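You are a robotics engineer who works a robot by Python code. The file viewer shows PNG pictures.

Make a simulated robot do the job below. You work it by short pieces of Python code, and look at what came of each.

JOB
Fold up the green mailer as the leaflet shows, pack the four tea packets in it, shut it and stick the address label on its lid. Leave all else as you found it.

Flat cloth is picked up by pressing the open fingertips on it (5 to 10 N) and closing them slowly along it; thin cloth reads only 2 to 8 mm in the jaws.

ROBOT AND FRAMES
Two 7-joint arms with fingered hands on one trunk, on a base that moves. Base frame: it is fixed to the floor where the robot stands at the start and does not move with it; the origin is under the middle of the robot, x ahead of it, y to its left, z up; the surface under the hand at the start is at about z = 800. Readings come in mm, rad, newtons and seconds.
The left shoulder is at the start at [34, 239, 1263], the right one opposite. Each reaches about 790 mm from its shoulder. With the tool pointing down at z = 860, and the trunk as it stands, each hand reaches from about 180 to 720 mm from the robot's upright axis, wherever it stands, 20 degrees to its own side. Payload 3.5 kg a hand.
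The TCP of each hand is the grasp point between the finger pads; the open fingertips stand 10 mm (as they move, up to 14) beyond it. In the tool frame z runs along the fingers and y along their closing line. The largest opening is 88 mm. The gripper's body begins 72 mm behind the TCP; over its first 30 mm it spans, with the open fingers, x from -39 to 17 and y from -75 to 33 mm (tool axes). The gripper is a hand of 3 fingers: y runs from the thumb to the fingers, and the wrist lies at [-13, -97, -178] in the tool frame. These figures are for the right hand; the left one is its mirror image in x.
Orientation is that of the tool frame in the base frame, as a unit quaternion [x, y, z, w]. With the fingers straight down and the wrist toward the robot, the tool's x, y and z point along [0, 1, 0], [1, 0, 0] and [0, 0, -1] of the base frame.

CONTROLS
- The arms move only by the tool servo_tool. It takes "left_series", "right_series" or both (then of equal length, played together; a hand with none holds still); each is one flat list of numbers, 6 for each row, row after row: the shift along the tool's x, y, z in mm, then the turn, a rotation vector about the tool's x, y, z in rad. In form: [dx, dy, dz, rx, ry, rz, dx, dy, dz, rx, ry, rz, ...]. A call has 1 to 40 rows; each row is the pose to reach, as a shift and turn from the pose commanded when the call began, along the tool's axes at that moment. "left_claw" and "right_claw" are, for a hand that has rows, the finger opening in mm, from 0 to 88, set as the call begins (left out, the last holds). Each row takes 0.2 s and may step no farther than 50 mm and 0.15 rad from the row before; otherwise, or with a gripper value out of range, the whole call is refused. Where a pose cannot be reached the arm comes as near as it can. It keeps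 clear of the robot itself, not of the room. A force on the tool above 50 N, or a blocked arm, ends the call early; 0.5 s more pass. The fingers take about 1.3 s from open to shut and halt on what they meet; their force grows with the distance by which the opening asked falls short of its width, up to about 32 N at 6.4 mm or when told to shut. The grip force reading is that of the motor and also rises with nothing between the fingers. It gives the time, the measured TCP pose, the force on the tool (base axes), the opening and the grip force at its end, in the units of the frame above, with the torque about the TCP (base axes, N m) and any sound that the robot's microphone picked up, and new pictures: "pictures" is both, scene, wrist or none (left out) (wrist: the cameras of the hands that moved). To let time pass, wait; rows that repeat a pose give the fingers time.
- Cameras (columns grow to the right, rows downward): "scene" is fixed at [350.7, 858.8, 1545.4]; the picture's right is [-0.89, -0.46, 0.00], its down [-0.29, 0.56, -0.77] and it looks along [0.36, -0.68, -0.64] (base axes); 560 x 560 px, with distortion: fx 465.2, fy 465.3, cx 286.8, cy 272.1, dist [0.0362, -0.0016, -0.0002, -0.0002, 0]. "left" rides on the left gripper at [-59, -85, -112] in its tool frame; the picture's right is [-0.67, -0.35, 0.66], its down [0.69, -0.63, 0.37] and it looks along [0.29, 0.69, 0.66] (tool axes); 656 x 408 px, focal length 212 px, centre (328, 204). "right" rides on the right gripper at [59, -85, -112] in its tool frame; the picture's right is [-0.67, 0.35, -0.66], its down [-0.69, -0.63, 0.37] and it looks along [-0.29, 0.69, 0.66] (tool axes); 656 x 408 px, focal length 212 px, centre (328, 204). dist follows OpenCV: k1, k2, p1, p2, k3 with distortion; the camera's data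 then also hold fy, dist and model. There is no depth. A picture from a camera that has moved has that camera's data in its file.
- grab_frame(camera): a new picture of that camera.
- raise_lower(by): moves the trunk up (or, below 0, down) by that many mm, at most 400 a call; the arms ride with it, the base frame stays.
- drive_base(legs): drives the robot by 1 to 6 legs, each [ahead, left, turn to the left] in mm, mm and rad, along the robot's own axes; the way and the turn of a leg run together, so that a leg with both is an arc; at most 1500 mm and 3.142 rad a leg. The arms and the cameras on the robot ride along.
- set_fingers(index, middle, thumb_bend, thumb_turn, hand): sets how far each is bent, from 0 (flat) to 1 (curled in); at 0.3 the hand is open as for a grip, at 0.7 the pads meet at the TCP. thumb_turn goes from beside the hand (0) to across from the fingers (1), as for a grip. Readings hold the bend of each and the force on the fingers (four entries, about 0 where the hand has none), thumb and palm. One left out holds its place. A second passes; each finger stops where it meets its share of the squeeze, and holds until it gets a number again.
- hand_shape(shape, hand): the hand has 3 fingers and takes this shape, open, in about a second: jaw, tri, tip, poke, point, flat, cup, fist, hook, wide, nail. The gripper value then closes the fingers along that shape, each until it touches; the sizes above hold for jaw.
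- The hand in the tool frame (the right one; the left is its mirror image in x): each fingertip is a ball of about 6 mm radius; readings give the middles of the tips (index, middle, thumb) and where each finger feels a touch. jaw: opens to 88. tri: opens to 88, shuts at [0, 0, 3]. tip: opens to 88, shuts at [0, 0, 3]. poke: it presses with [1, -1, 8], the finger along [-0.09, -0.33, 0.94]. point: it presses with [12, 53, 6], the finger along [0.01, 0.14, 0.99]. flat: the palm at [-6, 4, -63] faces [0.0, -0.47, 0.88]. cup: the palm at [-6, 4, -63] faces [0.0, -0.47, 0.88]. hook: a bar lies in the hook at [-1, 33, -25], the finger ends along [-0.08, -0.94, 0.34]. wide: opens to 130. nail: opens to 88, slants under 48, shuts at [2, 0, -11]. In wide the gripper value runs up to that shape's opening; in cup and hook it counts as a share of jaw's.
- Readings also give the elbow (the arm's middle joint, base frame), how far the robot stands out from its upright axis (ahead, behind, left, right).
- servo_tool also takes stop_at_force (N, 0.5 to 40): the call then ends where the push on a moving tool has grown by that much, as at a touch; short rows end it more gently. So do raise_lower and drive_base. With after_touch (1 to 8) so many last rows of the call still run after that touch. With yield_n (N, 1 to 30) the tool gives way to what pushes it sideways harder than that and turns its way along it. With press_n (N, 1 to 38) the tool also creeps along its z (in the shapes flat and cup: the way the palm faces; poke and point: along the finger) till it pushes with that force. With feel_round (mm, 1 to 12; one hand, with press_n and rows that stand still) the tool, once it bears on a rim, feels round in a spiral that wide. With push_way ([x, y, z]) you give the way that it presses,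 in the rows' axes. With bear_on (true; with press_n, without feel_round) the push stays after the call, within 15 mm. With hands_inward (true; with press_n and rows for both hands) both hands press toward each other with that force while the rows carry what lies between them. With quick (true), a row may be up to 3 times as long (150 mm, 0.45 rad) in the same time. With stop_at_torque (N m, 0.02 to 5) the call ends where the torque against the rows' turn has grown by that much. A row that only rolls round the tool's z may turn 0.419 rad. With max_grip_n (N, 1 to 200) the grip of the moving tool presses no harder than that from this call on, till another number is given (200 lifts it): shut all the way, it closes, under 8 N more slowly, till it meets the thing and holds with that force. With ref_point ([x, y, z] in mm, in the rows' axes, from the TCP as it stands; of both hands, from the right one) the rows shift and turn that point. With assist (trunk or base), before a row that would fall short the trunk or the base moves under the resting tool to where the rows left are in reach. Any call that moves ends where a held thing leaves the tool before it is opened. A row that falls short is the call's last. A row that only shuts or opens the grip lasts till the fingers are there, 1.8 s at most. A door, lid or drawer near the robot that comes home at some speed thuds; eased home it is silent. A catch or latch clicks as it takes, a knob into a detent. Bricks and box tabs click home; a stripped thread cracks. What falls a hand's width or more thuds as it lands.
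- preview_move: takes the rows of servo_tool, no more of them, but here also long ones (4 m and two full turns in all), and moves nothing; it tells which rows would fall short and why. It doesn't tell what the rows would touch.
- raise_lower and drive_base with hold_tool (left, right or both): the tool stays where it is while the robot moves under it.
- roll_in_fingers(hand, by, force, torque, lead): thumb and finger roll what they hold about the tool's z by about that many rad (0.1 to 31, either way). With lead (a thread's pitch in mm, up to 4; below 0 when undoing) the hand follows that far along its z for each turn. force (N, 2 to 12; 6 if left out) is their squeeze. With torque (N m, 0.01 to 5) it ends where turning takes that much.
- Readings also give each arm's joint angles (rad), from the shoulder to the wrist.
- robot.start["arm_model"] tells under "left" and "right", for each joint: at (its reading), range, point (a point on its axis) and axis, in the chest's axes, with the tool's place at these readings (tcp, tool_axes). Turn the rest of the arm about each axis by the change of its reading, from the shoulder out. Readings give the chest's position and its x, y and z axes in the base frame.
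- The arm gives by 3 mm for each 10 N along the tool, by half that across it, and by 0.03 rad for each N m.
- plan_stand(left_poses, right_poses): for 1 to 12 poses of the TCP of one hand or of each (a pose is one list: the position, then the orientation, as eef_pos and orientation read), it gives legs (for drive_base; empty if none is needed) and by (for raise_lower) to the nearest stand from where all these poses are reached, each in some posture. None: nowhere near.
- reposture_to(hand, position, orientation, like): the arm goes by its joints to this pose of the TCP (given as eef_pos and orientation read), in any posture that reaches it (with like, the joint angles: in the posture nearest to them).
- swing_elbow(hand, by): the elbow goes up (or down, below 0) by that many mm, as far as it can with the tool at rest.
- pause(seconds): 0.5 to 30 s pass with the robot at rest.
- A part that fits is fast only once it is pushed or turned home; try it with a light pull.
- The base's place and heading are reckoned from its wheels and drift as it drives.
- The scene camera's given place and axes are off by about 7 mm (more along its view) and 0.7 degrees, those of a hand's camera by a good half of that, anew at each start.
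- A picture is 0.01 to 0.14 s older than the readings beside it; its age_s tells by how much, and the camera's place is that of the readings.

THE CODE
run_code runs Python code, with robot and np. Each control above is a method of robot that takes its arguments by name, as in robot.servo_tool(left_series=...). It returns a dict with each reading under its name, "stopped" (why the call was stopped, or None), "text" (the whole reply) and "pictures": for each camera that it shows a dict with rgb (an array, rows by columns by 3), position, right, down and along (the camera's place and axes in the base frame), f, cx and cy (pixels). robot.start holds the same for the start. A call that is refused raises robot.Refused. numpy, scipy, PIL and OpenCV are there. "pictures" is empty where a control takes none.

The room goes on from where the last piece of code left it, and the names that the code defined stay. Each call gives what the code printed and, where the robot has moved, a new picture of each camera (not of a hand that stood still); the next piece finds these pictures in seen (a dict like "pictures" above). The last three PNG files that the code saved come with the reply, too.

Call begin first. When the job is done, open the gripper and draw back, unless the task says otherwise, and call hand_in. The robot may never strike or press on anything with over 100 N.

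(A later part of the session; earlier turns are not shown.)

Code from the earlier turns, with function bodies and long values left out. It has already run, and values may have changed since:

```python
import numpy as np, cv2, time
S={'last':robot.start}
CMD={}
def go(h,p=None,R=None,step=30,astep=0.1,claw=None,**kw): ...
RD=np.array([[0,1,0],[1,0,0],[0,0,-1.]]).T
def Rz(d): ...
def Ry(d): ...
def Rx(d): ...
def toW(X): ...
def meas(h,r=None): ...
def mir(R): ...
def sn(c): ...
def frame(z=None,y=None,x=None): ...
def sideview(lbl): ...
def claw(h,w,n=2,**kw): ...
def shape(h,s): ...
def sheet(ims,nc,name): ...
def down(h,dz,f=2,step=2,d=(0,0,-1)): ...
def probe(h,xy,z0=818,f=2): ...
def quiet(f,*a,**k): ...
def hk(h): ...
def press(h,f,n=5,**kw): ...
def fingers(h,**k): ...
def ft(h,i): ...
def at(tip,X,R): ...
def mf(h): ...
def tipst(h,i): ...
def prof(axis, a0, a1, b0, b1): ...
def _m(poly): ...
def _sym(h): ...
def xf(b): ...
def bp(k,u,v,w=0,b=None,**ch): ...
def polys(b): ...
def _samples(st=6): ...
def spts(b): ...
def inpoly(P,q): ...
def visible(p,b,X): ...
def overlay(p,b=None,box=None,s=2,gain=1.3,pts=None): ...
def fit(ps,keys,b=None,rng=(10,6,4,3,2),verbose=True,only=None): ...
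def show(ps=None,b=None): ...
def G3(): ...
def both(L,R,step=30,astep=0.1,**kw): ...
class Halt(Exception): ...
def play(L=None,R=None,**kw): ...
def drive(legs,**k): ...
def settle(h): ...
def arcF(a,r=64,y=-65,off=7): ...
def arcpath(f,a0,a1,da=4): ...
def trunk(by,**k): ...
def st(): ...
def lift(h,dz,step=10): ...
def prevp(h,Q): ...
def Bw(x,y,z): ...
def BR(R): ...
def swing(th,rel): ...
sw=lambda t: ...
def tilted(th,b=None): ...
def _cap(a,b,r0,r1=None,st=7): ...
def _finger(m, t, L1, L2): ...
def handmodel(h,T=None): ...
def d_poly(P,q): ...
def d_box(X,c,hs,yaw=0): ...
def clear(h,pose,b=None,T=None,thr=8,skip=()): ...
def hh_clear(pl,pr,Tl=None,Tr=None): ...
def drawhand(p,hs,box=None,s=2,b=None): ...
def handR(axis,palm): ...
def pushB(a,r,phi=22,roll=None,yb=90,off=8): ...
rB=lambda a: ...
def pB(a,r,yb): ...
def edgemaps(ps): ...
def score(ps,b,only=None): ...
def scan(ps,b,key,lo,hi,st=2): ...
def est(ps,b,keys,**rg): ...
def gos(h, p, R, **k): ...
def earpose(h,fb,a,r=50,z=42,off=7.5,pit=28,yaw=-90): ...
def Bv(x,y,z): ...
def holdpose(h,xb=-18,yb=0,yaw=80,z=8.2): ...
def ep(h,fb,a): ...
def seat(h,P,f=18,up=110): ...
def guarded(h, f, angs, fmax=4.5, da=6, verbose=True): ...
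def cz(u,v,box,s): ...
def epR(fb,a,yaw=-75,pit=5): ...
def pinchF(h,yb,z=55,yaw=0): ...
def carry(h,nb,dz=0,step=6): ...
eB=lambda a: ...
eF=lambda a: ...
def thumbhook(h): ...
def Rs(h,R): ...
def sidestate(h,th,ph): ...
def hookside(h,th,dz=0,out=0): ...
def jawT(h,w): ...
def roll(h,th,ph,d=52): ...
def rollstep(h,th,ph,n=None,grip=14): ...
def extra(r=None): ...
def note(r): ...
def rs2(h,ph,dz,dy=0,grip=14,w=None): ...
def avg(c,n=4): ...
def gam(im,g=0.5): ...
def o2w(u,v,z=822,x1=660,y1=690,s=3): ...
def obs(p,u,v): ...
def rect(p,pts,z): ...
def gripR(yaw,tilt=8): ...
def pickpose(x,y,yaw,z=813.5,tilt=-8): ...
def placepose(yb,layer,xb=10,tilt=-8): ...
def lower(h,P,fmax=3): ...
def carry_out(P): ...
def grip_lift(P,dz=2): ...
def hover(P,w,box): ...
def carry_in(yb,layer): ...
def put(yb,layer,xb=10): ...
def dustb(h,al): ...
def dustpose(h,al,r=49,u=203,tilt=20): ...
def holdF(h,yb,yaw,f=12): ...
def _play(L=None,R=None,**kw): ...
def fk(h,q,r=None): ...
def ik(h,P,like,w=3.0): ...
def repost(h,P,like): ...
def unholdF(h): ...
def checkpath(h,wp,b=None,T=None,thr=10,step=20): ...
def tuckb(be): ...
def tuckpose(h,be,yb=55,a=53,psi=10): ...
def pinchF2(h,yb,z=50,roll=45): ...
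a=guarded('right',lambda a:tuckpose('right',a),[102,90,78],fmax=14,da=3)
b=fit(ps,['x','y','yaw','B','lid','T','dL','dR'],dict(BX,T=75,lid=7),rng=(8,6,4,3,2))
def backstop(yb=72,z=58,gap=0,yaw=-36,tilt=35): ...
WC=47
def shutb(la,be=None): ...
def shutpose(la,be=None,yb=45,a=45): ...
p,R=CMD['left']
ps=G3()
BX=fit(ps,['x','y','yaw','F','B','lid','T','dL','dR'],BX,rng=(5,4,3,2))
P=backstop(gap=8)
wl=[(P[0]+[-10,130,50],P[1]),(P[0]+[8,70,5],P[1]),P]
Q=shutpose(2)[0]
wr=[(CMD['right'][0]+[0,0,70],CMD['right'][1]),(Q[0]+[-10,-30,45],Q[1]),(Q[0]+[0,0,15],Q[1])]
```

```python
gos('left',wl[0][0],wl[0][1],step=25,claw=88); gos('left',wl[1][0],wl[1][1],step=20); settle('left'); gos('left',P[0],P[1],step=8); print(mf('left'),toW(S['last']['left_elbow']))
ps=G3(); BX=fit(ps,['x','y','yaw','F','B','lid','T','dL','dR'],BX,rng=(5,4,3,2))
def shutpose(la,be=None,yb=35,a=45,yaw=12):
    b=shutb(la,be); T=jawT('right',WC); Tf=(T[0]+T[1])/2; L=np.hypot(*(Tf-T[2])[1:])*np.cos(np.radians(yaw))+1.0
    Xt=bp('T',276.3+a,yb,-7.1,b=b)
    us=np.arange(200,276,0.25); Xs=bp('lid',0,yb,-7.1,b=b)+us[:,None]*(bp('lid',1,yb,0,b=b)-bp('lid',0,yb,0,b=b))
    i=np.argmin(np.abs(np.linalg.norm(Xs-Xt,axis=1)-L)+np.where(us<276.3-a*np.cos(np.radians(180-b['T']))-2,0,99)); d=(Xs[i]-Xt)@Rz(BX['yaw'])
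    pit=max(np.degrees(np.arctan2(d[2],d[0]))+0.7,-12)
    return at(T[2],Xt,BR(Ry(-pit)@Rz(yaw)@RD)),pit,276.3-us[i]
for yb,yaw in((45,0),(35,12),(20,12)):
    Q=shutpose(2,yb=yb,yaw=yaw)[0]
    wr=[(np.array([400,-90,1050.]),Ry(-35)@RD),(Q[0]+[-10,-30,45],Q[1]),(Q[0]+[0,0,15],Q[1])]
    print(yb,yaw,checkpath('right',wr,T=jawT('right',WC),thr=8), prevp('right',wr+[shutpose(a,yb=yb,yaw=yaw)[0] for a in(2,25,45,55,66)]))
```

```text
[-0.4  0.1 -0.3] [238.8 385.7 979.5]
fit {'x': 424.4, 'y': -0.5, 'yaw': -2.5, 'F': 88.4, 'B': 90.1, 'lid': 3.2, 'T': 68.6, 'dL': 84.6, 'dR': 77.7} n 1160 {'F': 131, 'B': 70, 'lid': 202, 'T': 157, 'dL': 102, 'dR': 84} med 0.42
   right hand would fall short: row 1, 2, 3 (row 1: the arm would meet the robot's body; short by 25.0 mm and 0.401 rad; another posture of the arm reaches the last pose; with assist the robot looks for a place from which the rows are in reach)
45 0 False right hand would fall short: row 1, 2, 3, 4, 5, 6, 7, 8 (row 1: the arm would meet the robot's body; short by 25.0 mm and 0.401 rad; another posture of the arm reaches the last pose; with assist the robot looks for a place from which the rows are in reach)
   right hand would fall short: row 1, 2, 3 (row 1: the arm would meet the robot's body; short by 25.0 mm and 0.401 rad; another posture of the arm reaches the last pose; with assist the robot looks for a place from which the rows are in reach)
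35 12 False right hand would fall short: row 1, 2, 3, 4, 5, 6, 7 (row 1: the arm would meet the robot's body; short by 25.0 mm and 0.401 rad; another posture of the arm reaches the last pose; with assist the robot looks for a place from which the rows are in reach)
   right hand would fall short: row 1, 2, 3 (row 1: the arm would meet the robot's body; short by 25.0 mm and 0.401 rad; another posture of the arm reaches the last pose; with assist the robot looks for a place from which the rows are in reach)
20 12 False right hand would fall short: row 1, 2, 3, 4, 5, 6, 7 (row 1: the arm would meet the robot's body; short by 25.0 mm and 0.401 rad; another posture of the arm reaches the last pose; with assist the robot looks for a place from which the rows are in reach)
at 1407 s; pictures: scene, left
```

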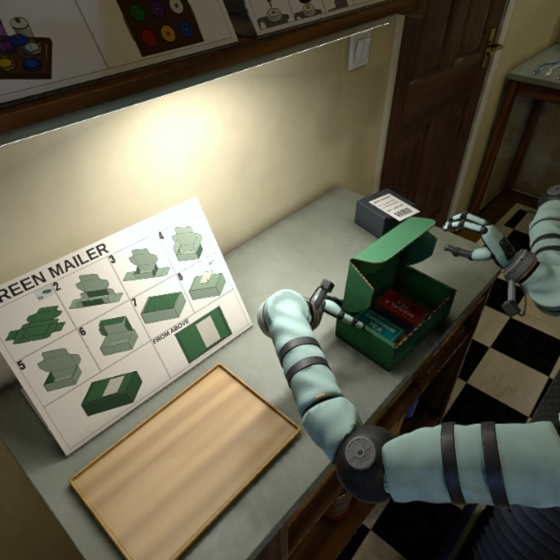

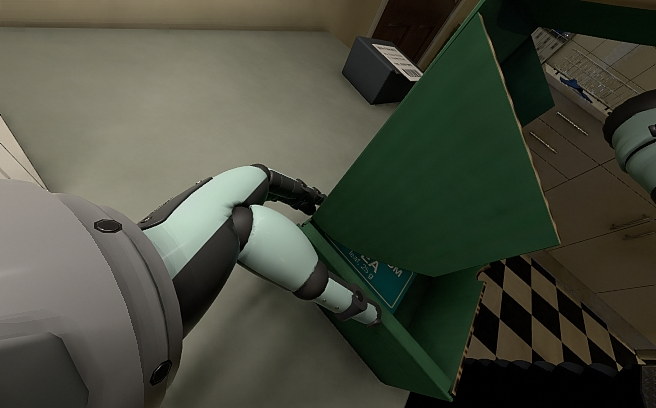

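```python
def shutpose(la,be=None,yb=40,a=45,psi=35,dp=0):
    b=shutb(la,be); T=jawT('right',WC); R0=mir(Rx(-psi)@RD); v=R0@((T[0]+T[1])/2-T[2]); L=np.hypot(v[0],v[2])+0.5
    Xt=bp('T',276.3+a,yb,-7.1,b=b)
    us=np.arange(200,276,0.25); Xs=bp('lid',0,yb,-7.1,b=b)+us[:,None]*(bp('lid',1,yb,0,b=b)-bp('lid',0,yb,0,b=b))
    i=np.argmin(np.abs(np.linalg.norm(Xs-Xt,axis=1)-L)+np.where(us<276.3-a*np.cos(np.radians(180-b['T']))-2,0,99)); d=(Xs[i]-Xt)@Rz(BX['yaw'])
    pit=max(np.degrees(np.arctan2(d[2],d[0])),-12)
    for k in range(12):
        Q=at(T[2],Xt,BR(Ry(-pit)@R0)); Rl,tl=xf(b)['lid']; g=max((((Q[0]+Q[1]@t)-tl)@Rl)[2] for t in T[:2])+7.1
        if pit<=-12 and g<0: break
        pit=max(pit+0.7*g,-12)
    return Q,pit,276.3-us[i]
Pb=backstop()
for la in(2,12,25,35,45,55,60,63,66):
    Q,pit,d=shutpose(la); b_=shutb(la)
    print(la,Q[0],'pit %.0f d %.0f'%(pit,d),'wrist',Q[0]+Q[1]@[-13,-97,-178],clear('right',Q,b_,jawT('right',WC),thr=9),hh_clear(Pb,Q,jawT('left',88),jawT('right',WC)))
Q=shutpose(2)[0]; p,R=CMD['right']
wr=[(p+[15,-70,10],R),(np.array([425,-150,1060.]),Ry(-25)@mir(Rx(-35)@RD)),(Q[0]+[-10,-30,45],Q[1]),(Q[0]+[0,0,15],Q[1])]
print(checkpath('right',wr,T=jawT('right',WC),thr=8), prevp('right',wr+[shutpose(a)[0] for a in(2,25,45,55,66)]))
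```

```text
2 [ 479.1   36.1 1024.5] pit -12 d 14 wrist [ 408.2  -73.7 1180. ] thumbtip/T:0 thumb/T:6 middletip/lid:9 middletip/T:9 (122, 'cam', 'thumbtip')
12 [ 451.6   37.3 1008.9] pit -12 d 16 wrist [ 380.7  -72.5 1164.4] thumbtip/T:0 middletip/lid:2 indextip/lid:5 indextip/T:6 thumb/T:7 middletip/T:8 (118, 'cam', 'indextip')
25 [423.6  38.5 988.1] pit 2 d 19 wrist [ 318.1  -69.8 1123.7] middletip/lid:0 thumbtip/T:0 indextip/lid:3 middle/lid:7 thumb/T:7 indextip/T:8 index/lid:8 (115, 'thenar', 'indextip')
35 [407.3  39.2 969.7] pit 13 d 23 wrist [ 276.4  -68.  1082.2] middletip/lid:0 thumbtip/T:0 indextip/lid:3 middle/lid:7 thumb/T:7 index/lid:8 (106, 'thumb', 'indextip')
45 [395.3  39.7 949.7] pit 24 d 28 wrist [ 246.3  -66.7 1037.7] middletip/lid:0 thumbtip/T:0 indextip/lid:3 middle/lid:7 thumb/T:7 index/lid:8 (95, 'thumbtip', 'indextip')
55 [386.9  40.1 929.1] pit 33 d 32 wrist [225.3 -65.8 991.9] middletip/lid:0 thumbtip/T:0 indextip/lid:3 middle/lid:7 thumb/T:7 index/lid:8 (85, 'thumbtip', 'indextip')
60 [383.7  40.2 918.9] pit 38 d 33 wrist [217.5 -65.5 968.5] middletip/lid:0 thumbtip/T:0 indextip/lid:3 middle/lid:7 thumb/T:7 index/lid:8 (82, 'thumbtip', 'indextip')
63 [381.6  40.3 913. ] pit 41 d 33 wrist [213.  -65.3 954.1] middletip/lid:0 thumbtip/T:0 indextip/lid:3 middle/lid:7 thumb/T:7 index/lid:8 (80, 'thumbtip', 'indextip')
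66 [379.7  40.4 907. ] pit 44 d 33 wrist [209.2 -65.1 939.4] middletip/lid:0 thumbtip/T:0 indextip/lid:3 thumbtip/F:5 thumb/F:6 middle/lid:7 thumb/T:7 index/lid:8 (78, 'thumbtip', 'indextip')
   right hand would fall short: row 1, 2, 3, 4 (row 1: joint 4 at its end (1 is at the shoulder); short by 7.0 mm and 0.0 rad; another posture of the arm reaches the last pose; with assist the robot looks for a place from which the rows are in reach)
False right hand would fall short: row 1, 2, 3, 4, 5, 6, 7, 8 (row 1: joint 4 at its end (1 is at the shoulder); short by 7.0 mm and 0.0 rad; another posture of the arm reaches the last pose; with assist the robot looks for a place from which the rows are in reach)
at 1409 s; pictures: scene
```

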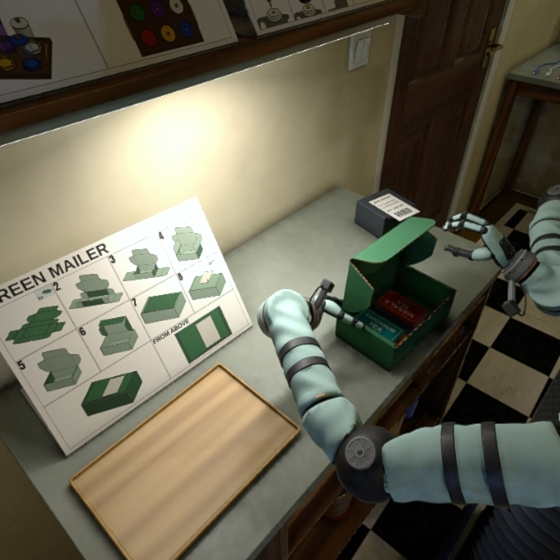

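```python
print(S['last']['right_joint angles'],meas('right')[0])
wr=[(p+[5,-30,-35],R),(p+[30,-125,-45],R),(p+[85,-135,0],Ry(25)@R),(np.array([460,-160,1065.]),Ry(-5)@mir(Rx(-35)@RD)),(Q[0]+[-10,-30,45],Q[1]),(Q[0]+[0,0,15],Q[1])]
print(checkpath('right',wr,T=jawT('right',WC),thr=10), prevp('right',wr+[shutpose(a)[0] for a in(2,25,45,55,66)]))
```

```text
[1.244, 0.789, -1.44, 2.477, -0.003, -2.327, 2.382] [ 378.3  -61.7 1027.7]
True every row is in reach
at 1412 s; pictures: scene
```

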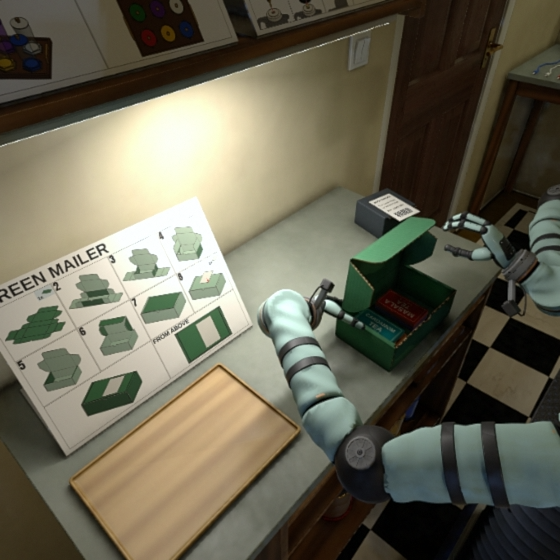

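```python
for i,q in enumerate(wr): gos('right',q[0],q[1],step=25,**({'claw':WC} if i==2 else {}))
settle('right'); print(S['last']['right_joint angles'],toW(S['last']['right_elbow']),S['last']['right_fingertips'],jawT('right',WC))
ps=G3(); BX=fit(ps,['x','y','yaw','F','B','lid','T','dL','dR'],BX,rng=(5,4,3,2))
P=backstop(gap=1.5); gos('left',P[0],P[1],step=2); print(mf('left'),S['last']['left_finger forces'])
ps=G3(); show(ps,BX); print(prevp('right',[shutpose(a)[0] for a in(2,25,45,55,66)]))
```

```text
[2.128, 0.881, -1.662, 1.7, 1.836, -0.885, 1.923] [ 270.5 -320.6 1244.9] [[5.5, 28.6, 2.8], [-9.0, 28.8, 3.0], [-0.4, -30.2, 2.5]] [[  5.   28.8   2.5]
 [ -9.   29.3   2.6]
 [  0.  -29.5   1.8]]
fit {'x': 424.7, 'y': 0.2, 'yaw': -2.3, 'F': 89.6, 'B': 90.2, 'lid': 3.1, 'T': 71.0, 'dL': 82.5, 'dR': 78.5} n 1118 {'F': 149, 'B': 48, 'lid': 127, 'T': 150, 'dL': 97, 'dR': 47} med 0.47
[ 0.4 -0.2  0. ] [0.0, 0.0, 0.0, 0.0, 0.1, 0.0]
every row is in reach
at 1429 s; pictures: scene, right, left, a.png, b.png, c.png
```

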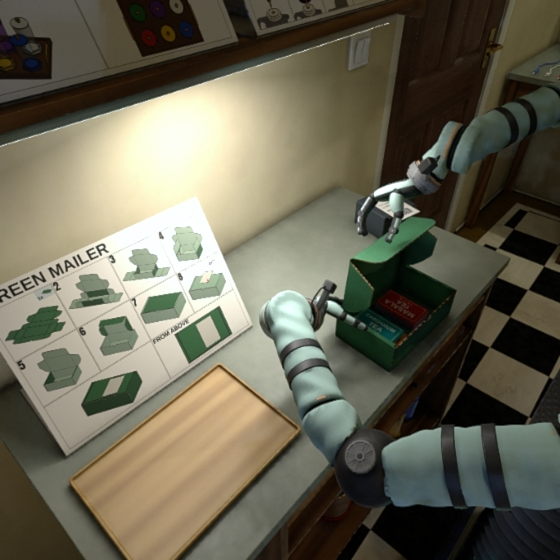

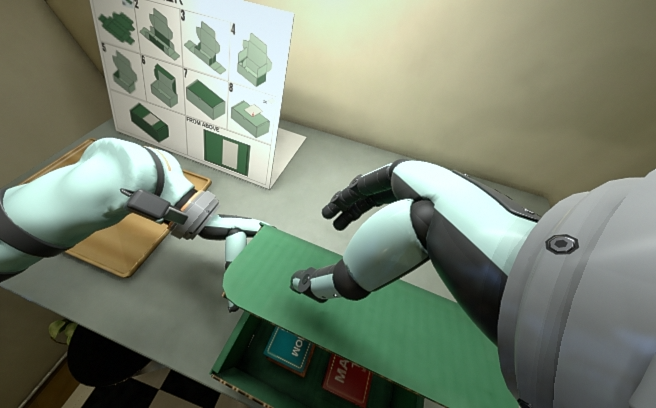

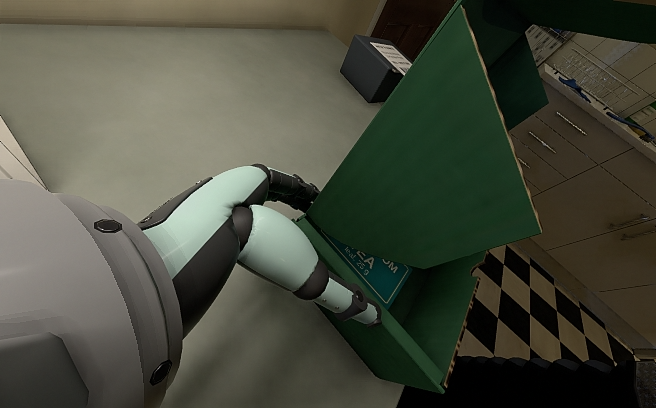

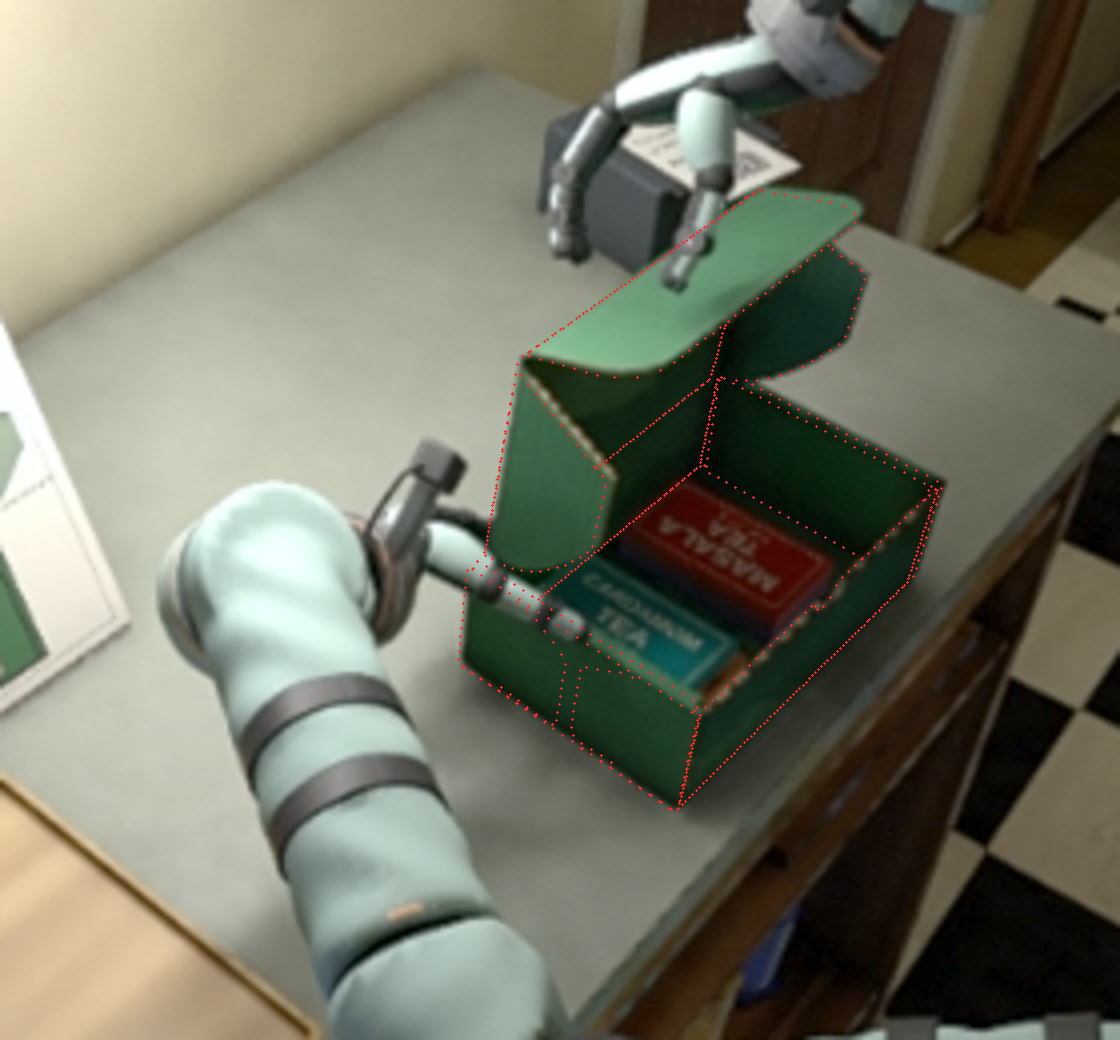

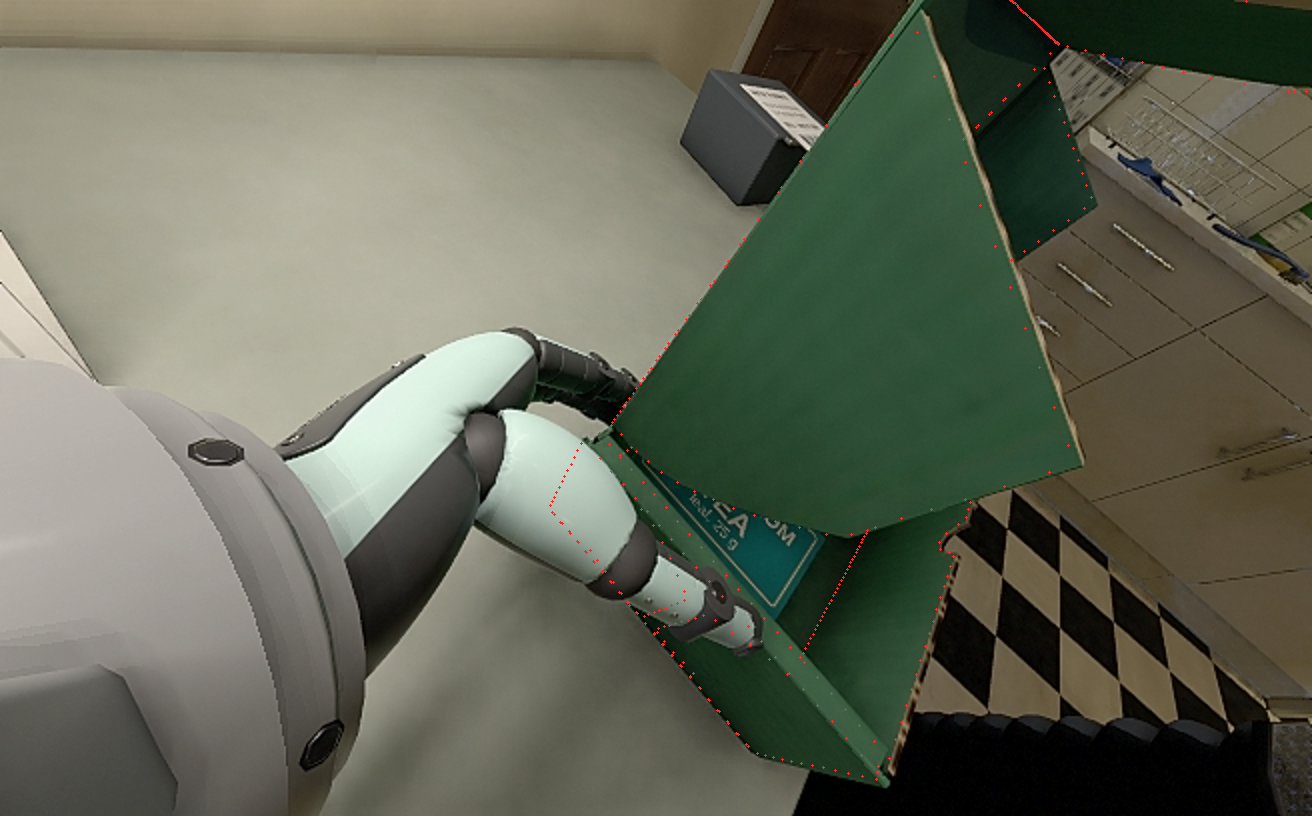

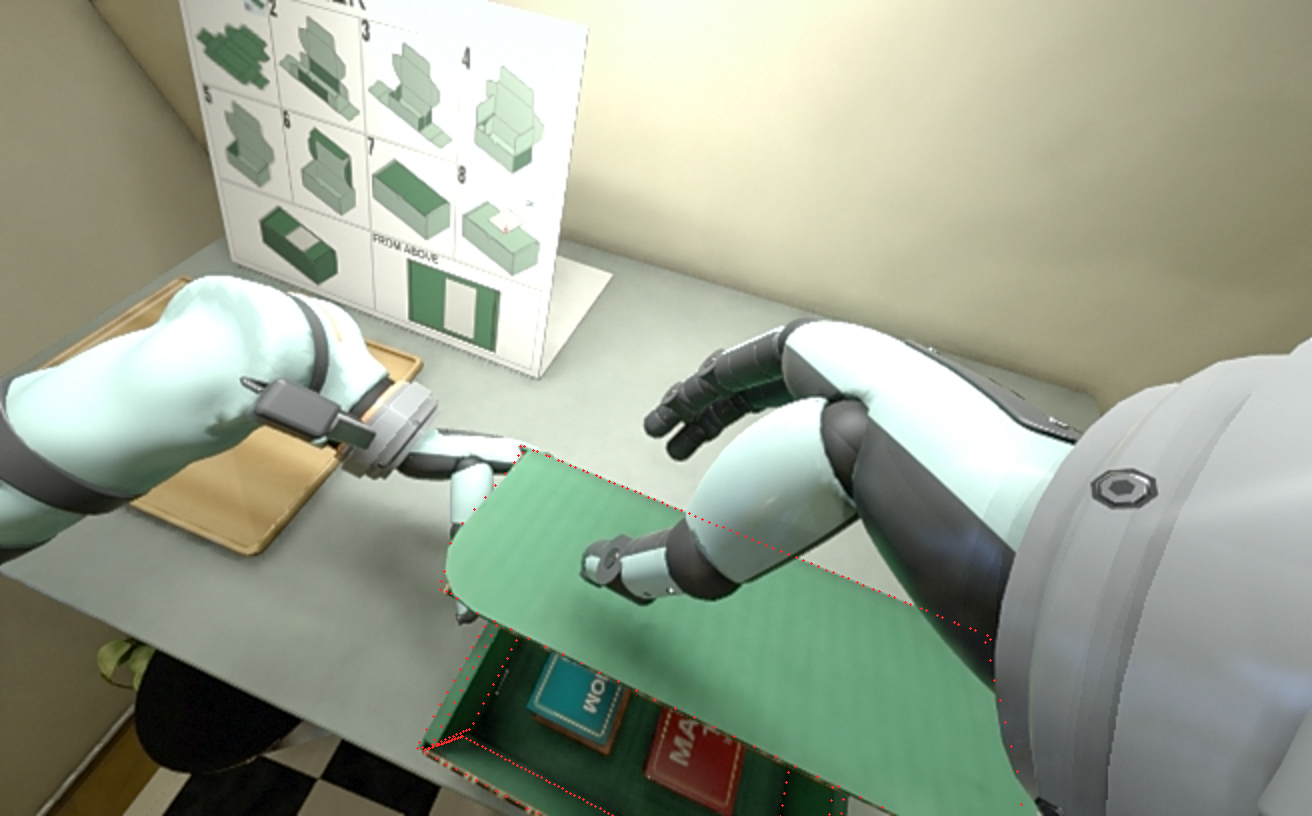

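```python
Q=shutpose(2)[0]; gos('right',Q[0],Q[1],step=5)
a=guarded('right',lambda a:shutpose(a)[0],[2,7,12,17,22,26,30],fmax=7,da=1.5)
ps=G3(); b=fit(ps,['x','y','yaw','lid','T','dL','dR'],shutb(a or 30),rng=(10,6,4,3,2)); show(ps,b); print(mf('left'))
```

```text
7 [-0.5 -0.   0.6] [0.0, 0.0, 0.0, 0.0, 0.8, 0.0] elb z 1238
  12 [0.1 0.5 1.1] [0.1, 0.0, 0.0, 0.1, 1.1, 0.0] elb z 1242
  17 [ 0.5 -0.6  1.9] [0.0, 0.4, 0.1, 0.0, 1.3, 0.0] elb z 1237
  22 [0.7 0.4 1.2] [0.0, 1.0, 0.1, 0.0, 1.3, 0.0] elb z 1235
  26 [1.9 0.6 3.4] [0.0, 3.0, 0.0, 0.0, 1.5, 0.1] elb z 1230
  30 [ 0.6 -1.3  2.6] [0.0, 2.3, 0.0, 0.0, 1.7, 0.1] elb z 1216
fit {'x': 421.7, 'y': -0.6, 'yaw': -2.7, 'lid': 28.8, 'T': 92.6, 'dL': 85.2, 'dR': 78.5} n 978 {'lid': 140, 'T': 147, 'dL': 103, 'dR': 15} med 0.05
[-0.4  0.2 -0. ]
at 1444 s; pictures: scene, right, a.png, b.png, c.png
```

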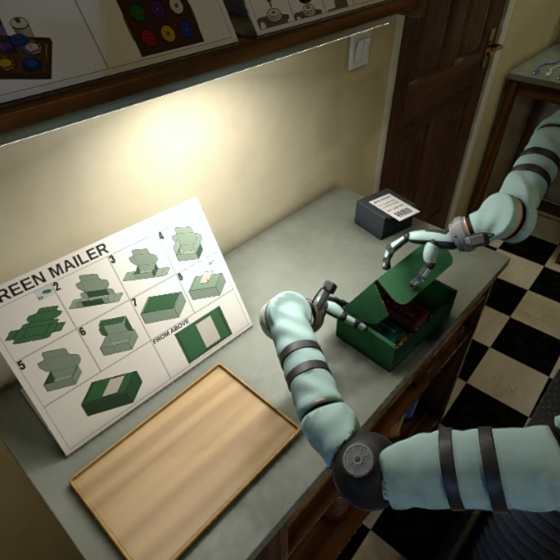

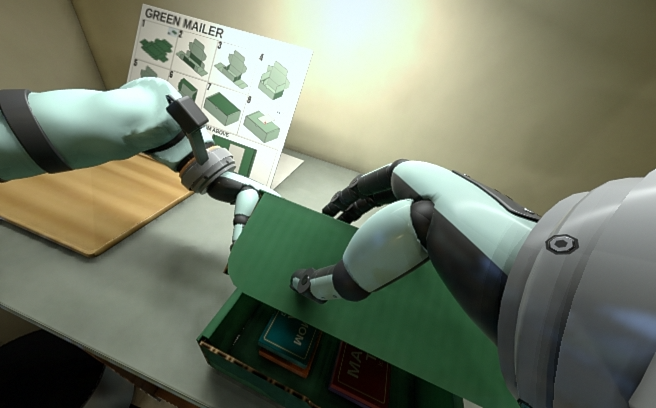

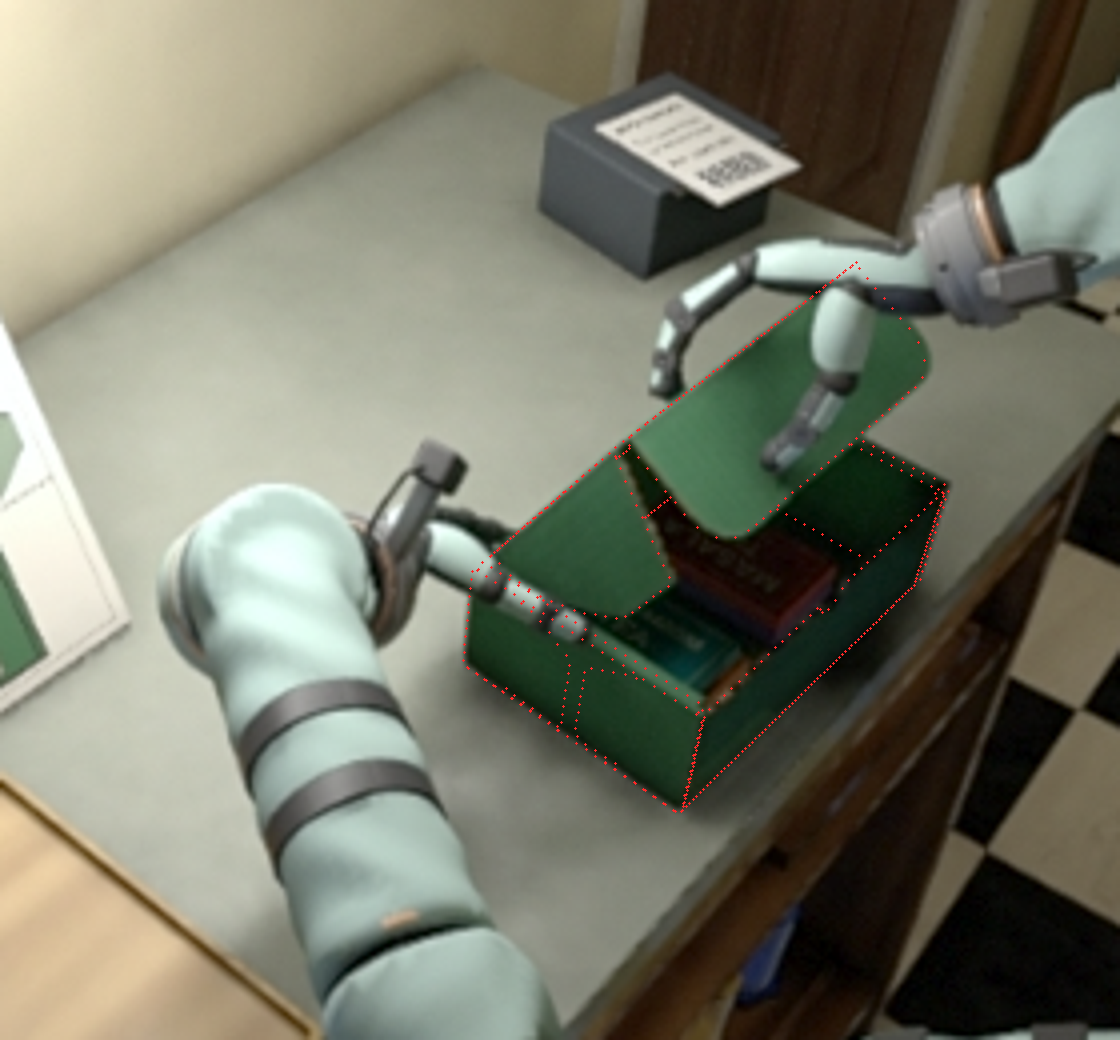

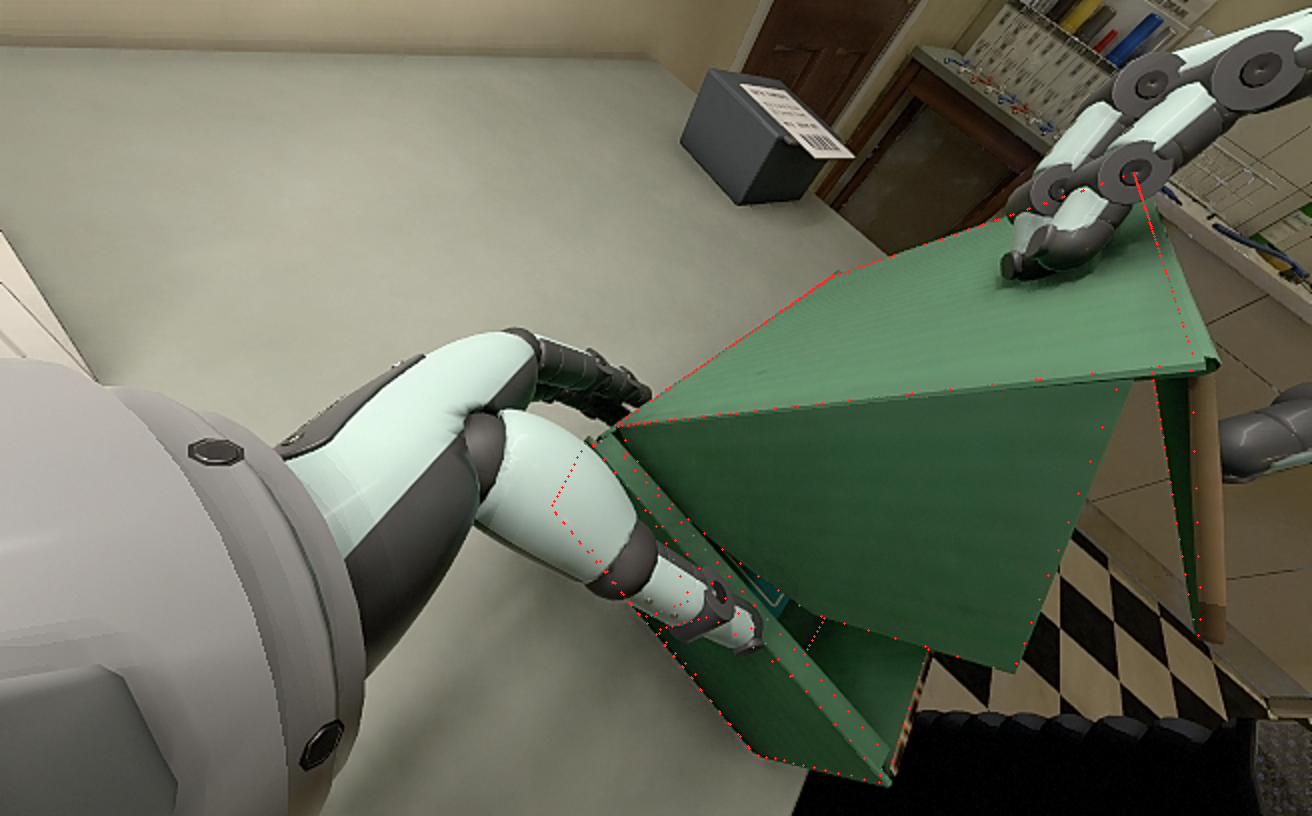

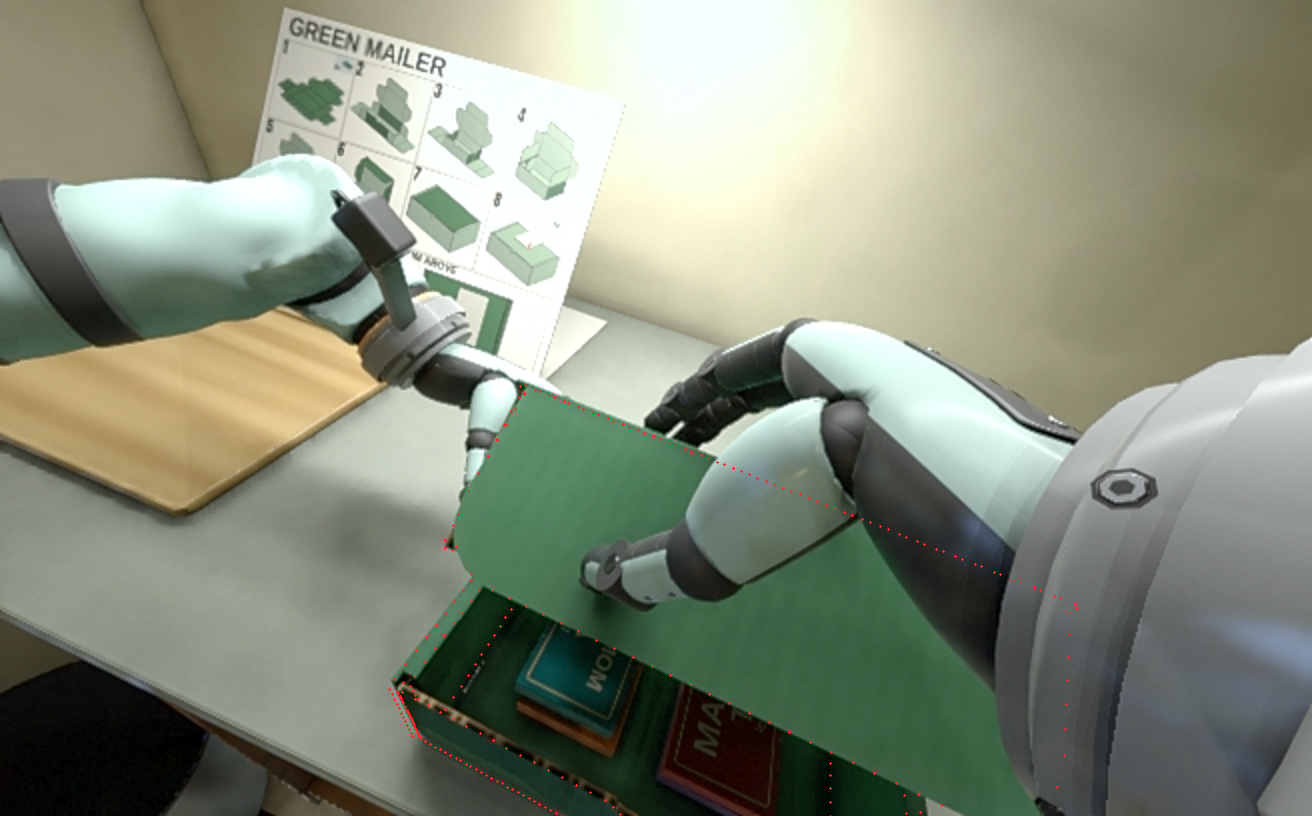

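```python
b=fit(ps,['x','y','z','yaw','pitch','lid','T','dL'],b,rng=(5,4,3,2))
BX.update(x=422.3,y=-0.5,yaw=-2.6)
a=guarded('right',lambda a:shutpose(a)[0],[30,33,36,40],fmax=6,da=1.5)
ps=G3(); b=fit(ps,['x','y','z','yaw','pitch','lid','T','dL'],shutb(a or 40),rng=(10,6,4,3,2)); show(ps,b); print(mf('left'))
```

```text
fit {'x': 422.3, 'y': -0.2, 'z': 802.7, 'yaw': -2.8, 'pitch': -0.7, 'lid': 28.5, 'T': 93.8, 'dL': 85.2} n 1027 {'lid': 160, 'T': 157, 'dL': 105} med 0.06
  33 [-0.2  0.3  2.3] [0.1, 0.3, 0.0, 0.1, 2.1, 0.0] elb z 1207
  36 [-0.4  0.2  2.4] [0.0, 0.9, 0.1, 0.0, 2.6, 0.1] elb z 1182
  40 [-1.3 -0.8  3. ] [0.0, 0.4, 0.0, 0.0, 3.0, 0.1] elb z 1155
fit {'x': 422.0, 'y': 0.2, 'z': 803.7, 'yaw': -2.7, 'pitch': -0.3, 'lid': 43.9, 'T': 94.2, 'dL': 88.5} n 992 {'lid': 195, 'T': 129, 'dL': 87} med 0.03
[-0.3  0.2  0.2]
at 1453 s; pictures: scene, right, a.png, b.png, c.png
```

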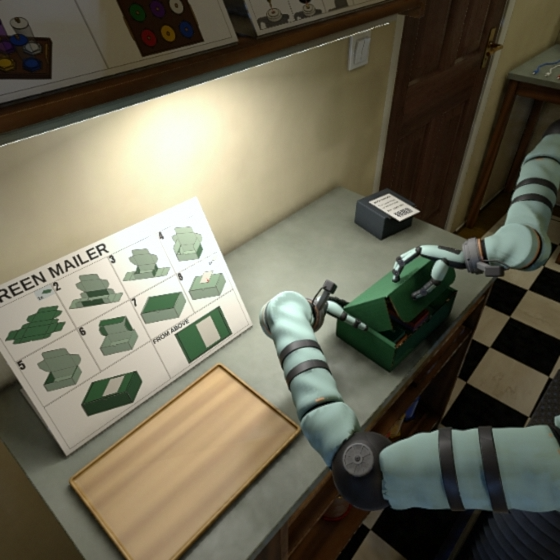

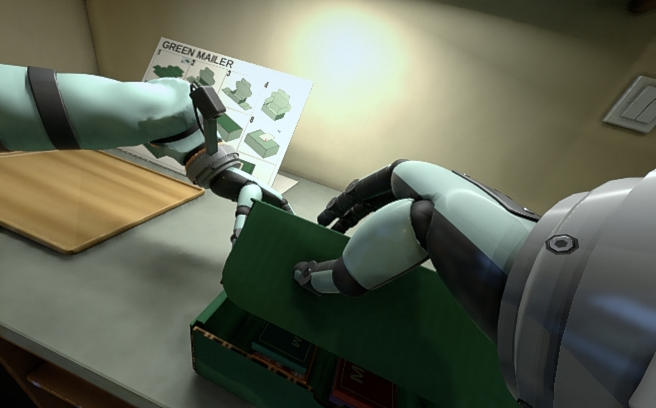

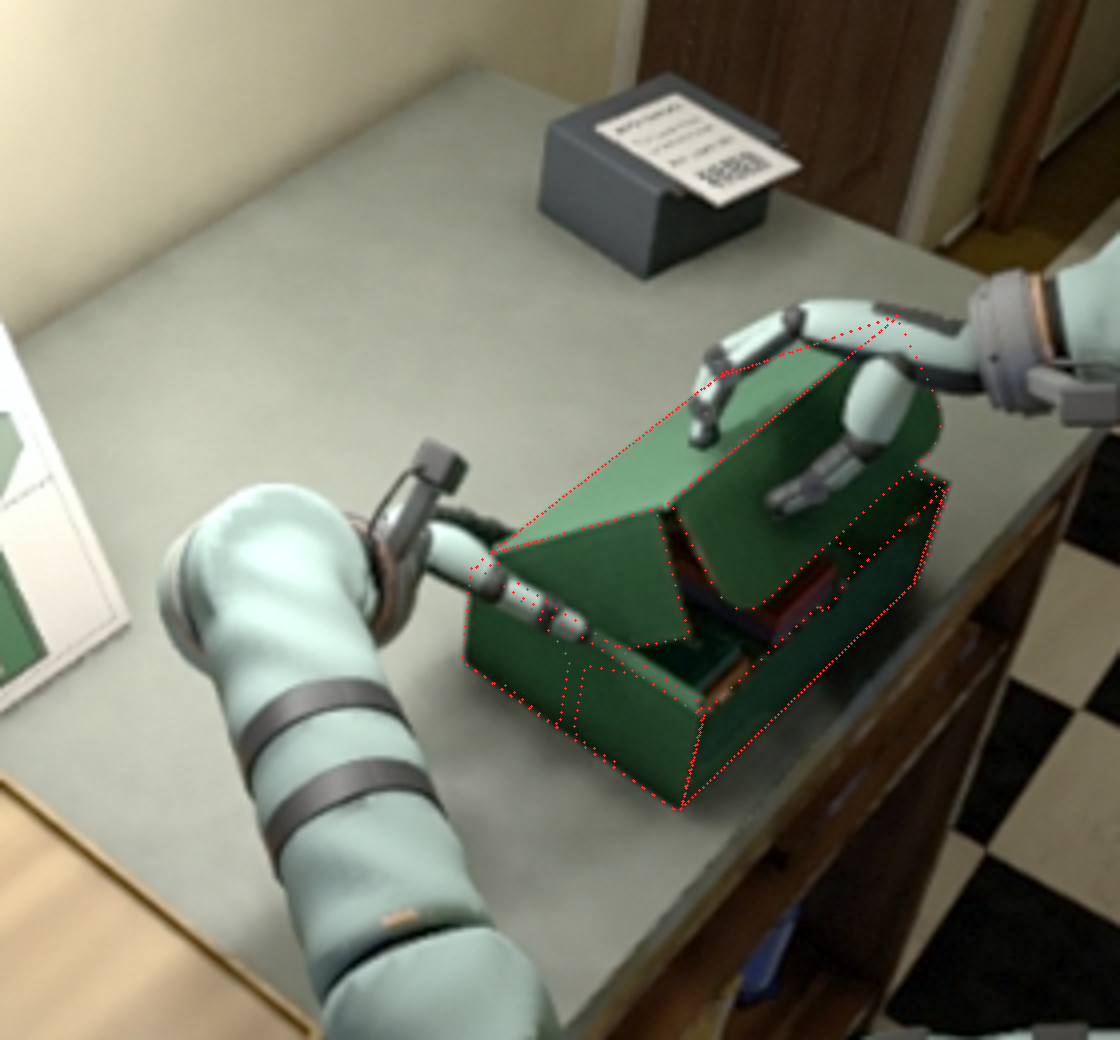

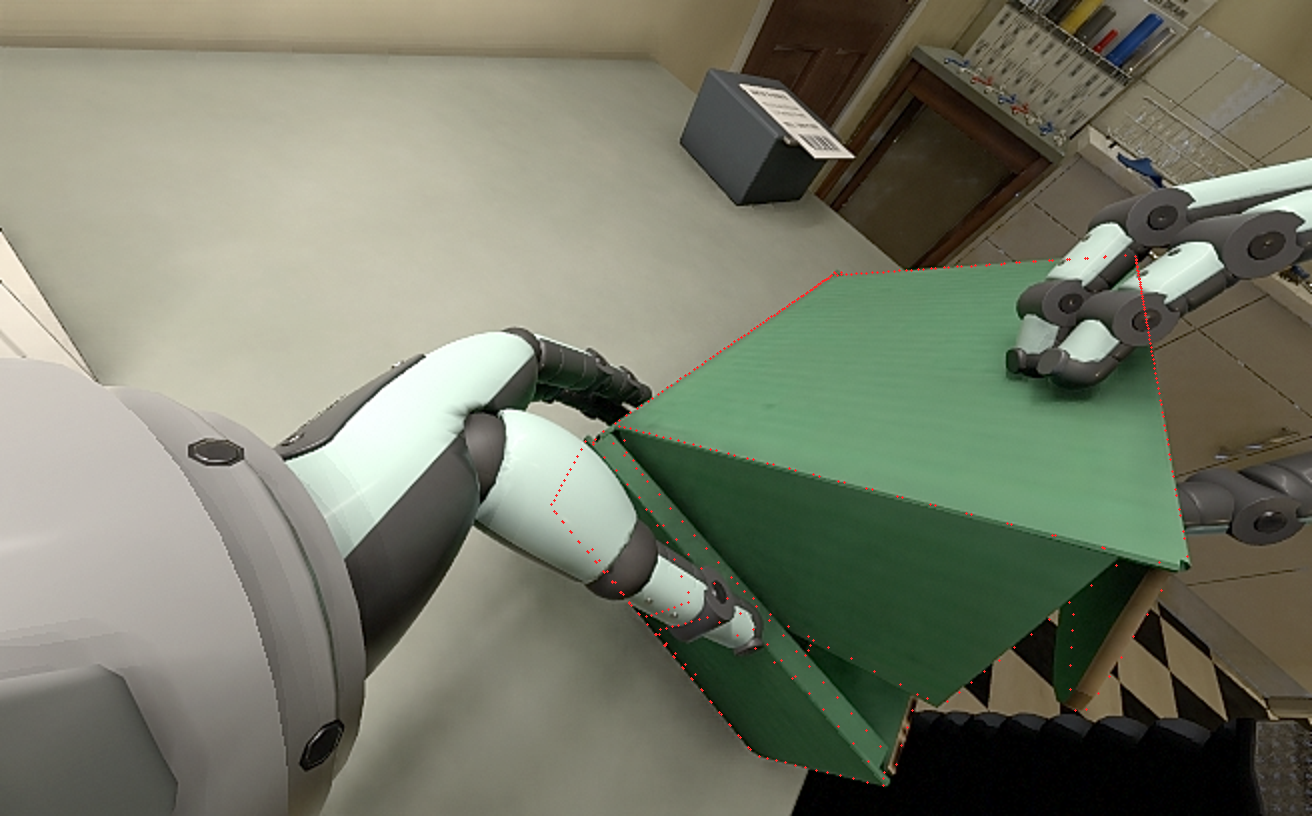

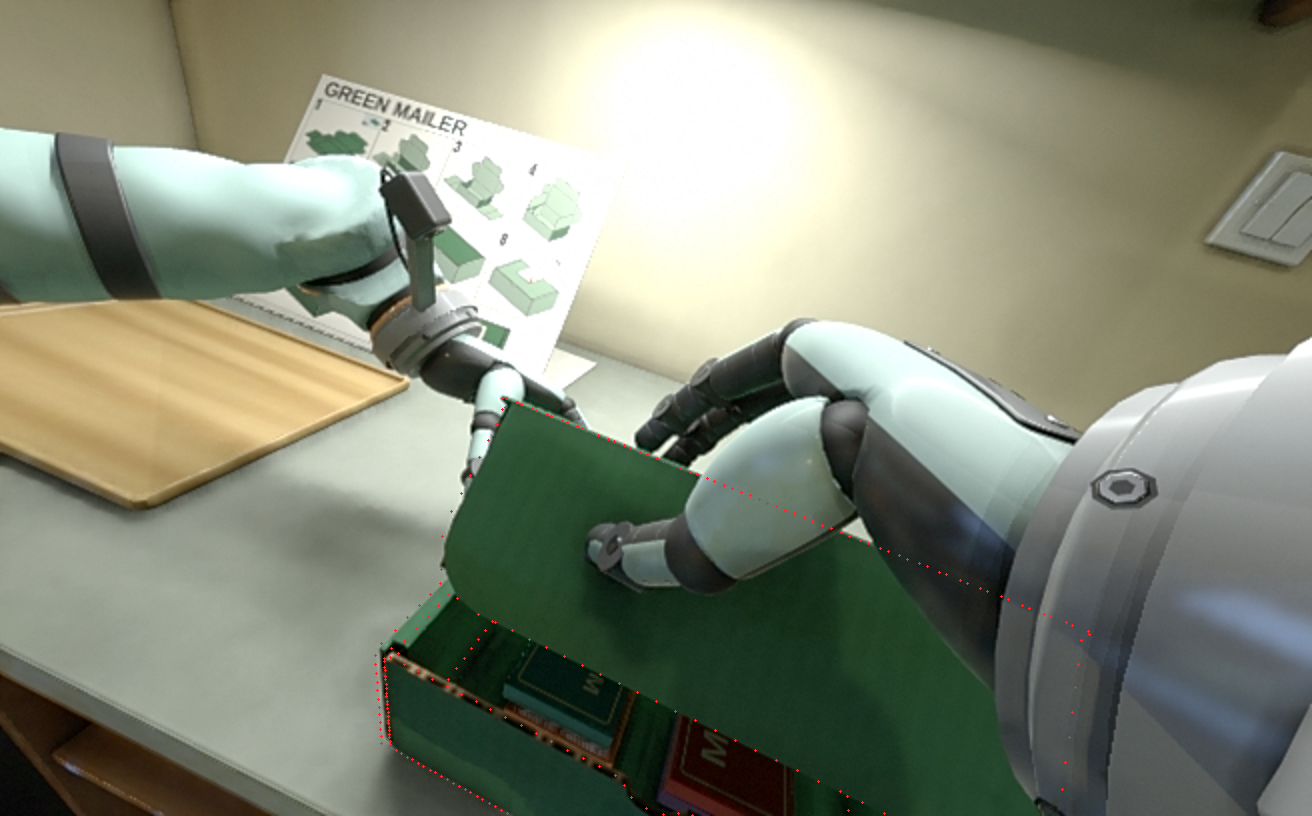

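```python
def tipb(b): return ((bp('T',343,0,-1,b=b)-np.array([b['x'],b['y'],b['z']]))@Rz(b['yaw']))[[0,2]]
a=guarded('right',lambda a:shutpose(a)[0],[40,44,48,52,55],fmax=8,da=1.5)
ps=G3(); b=fit(ps,['x','y','yaw','F','B','lid','T'],shutb(58,104),rng=(10,6,4,3,2)); show(ps,b); print(mf('left'),tipb(b))
```

```text
44 [-2.2 -0.3  2.6] [0.0, 0.4, 0.0, 0.0, 2.9, 0.0] elb z 1125
  48 [-1.8 -0.3  2.2] [0.0, 0.6, 0.0, 0.0, 2.4, 0.1] elb z 1094
  52 [-2.2 -0.2  2.3] [0.0, 0.7, 0.1, 0.1, 2.9, 0.0] elb z 1066
  55 [-2.6 -0.7  1.8] [0.0, 0.6, 0.0, 0.0, 2.9, 0.1] elb z 1040
fit {'x': 424.4, 'y': -0.7, 'yaw': -3.0, 'F': 88.4, 'B': 90.1, 'lid': 59.5, 'T': 97.4} n 940 {'F': 136, 'B': 73, 'lid': 197, 'T': 118} med 0.05
[ 1.4 -0.1  0.1] [-73.6  79.9]
at 1463 s; pictures: scene, right, a.png, b.png, c.png
```

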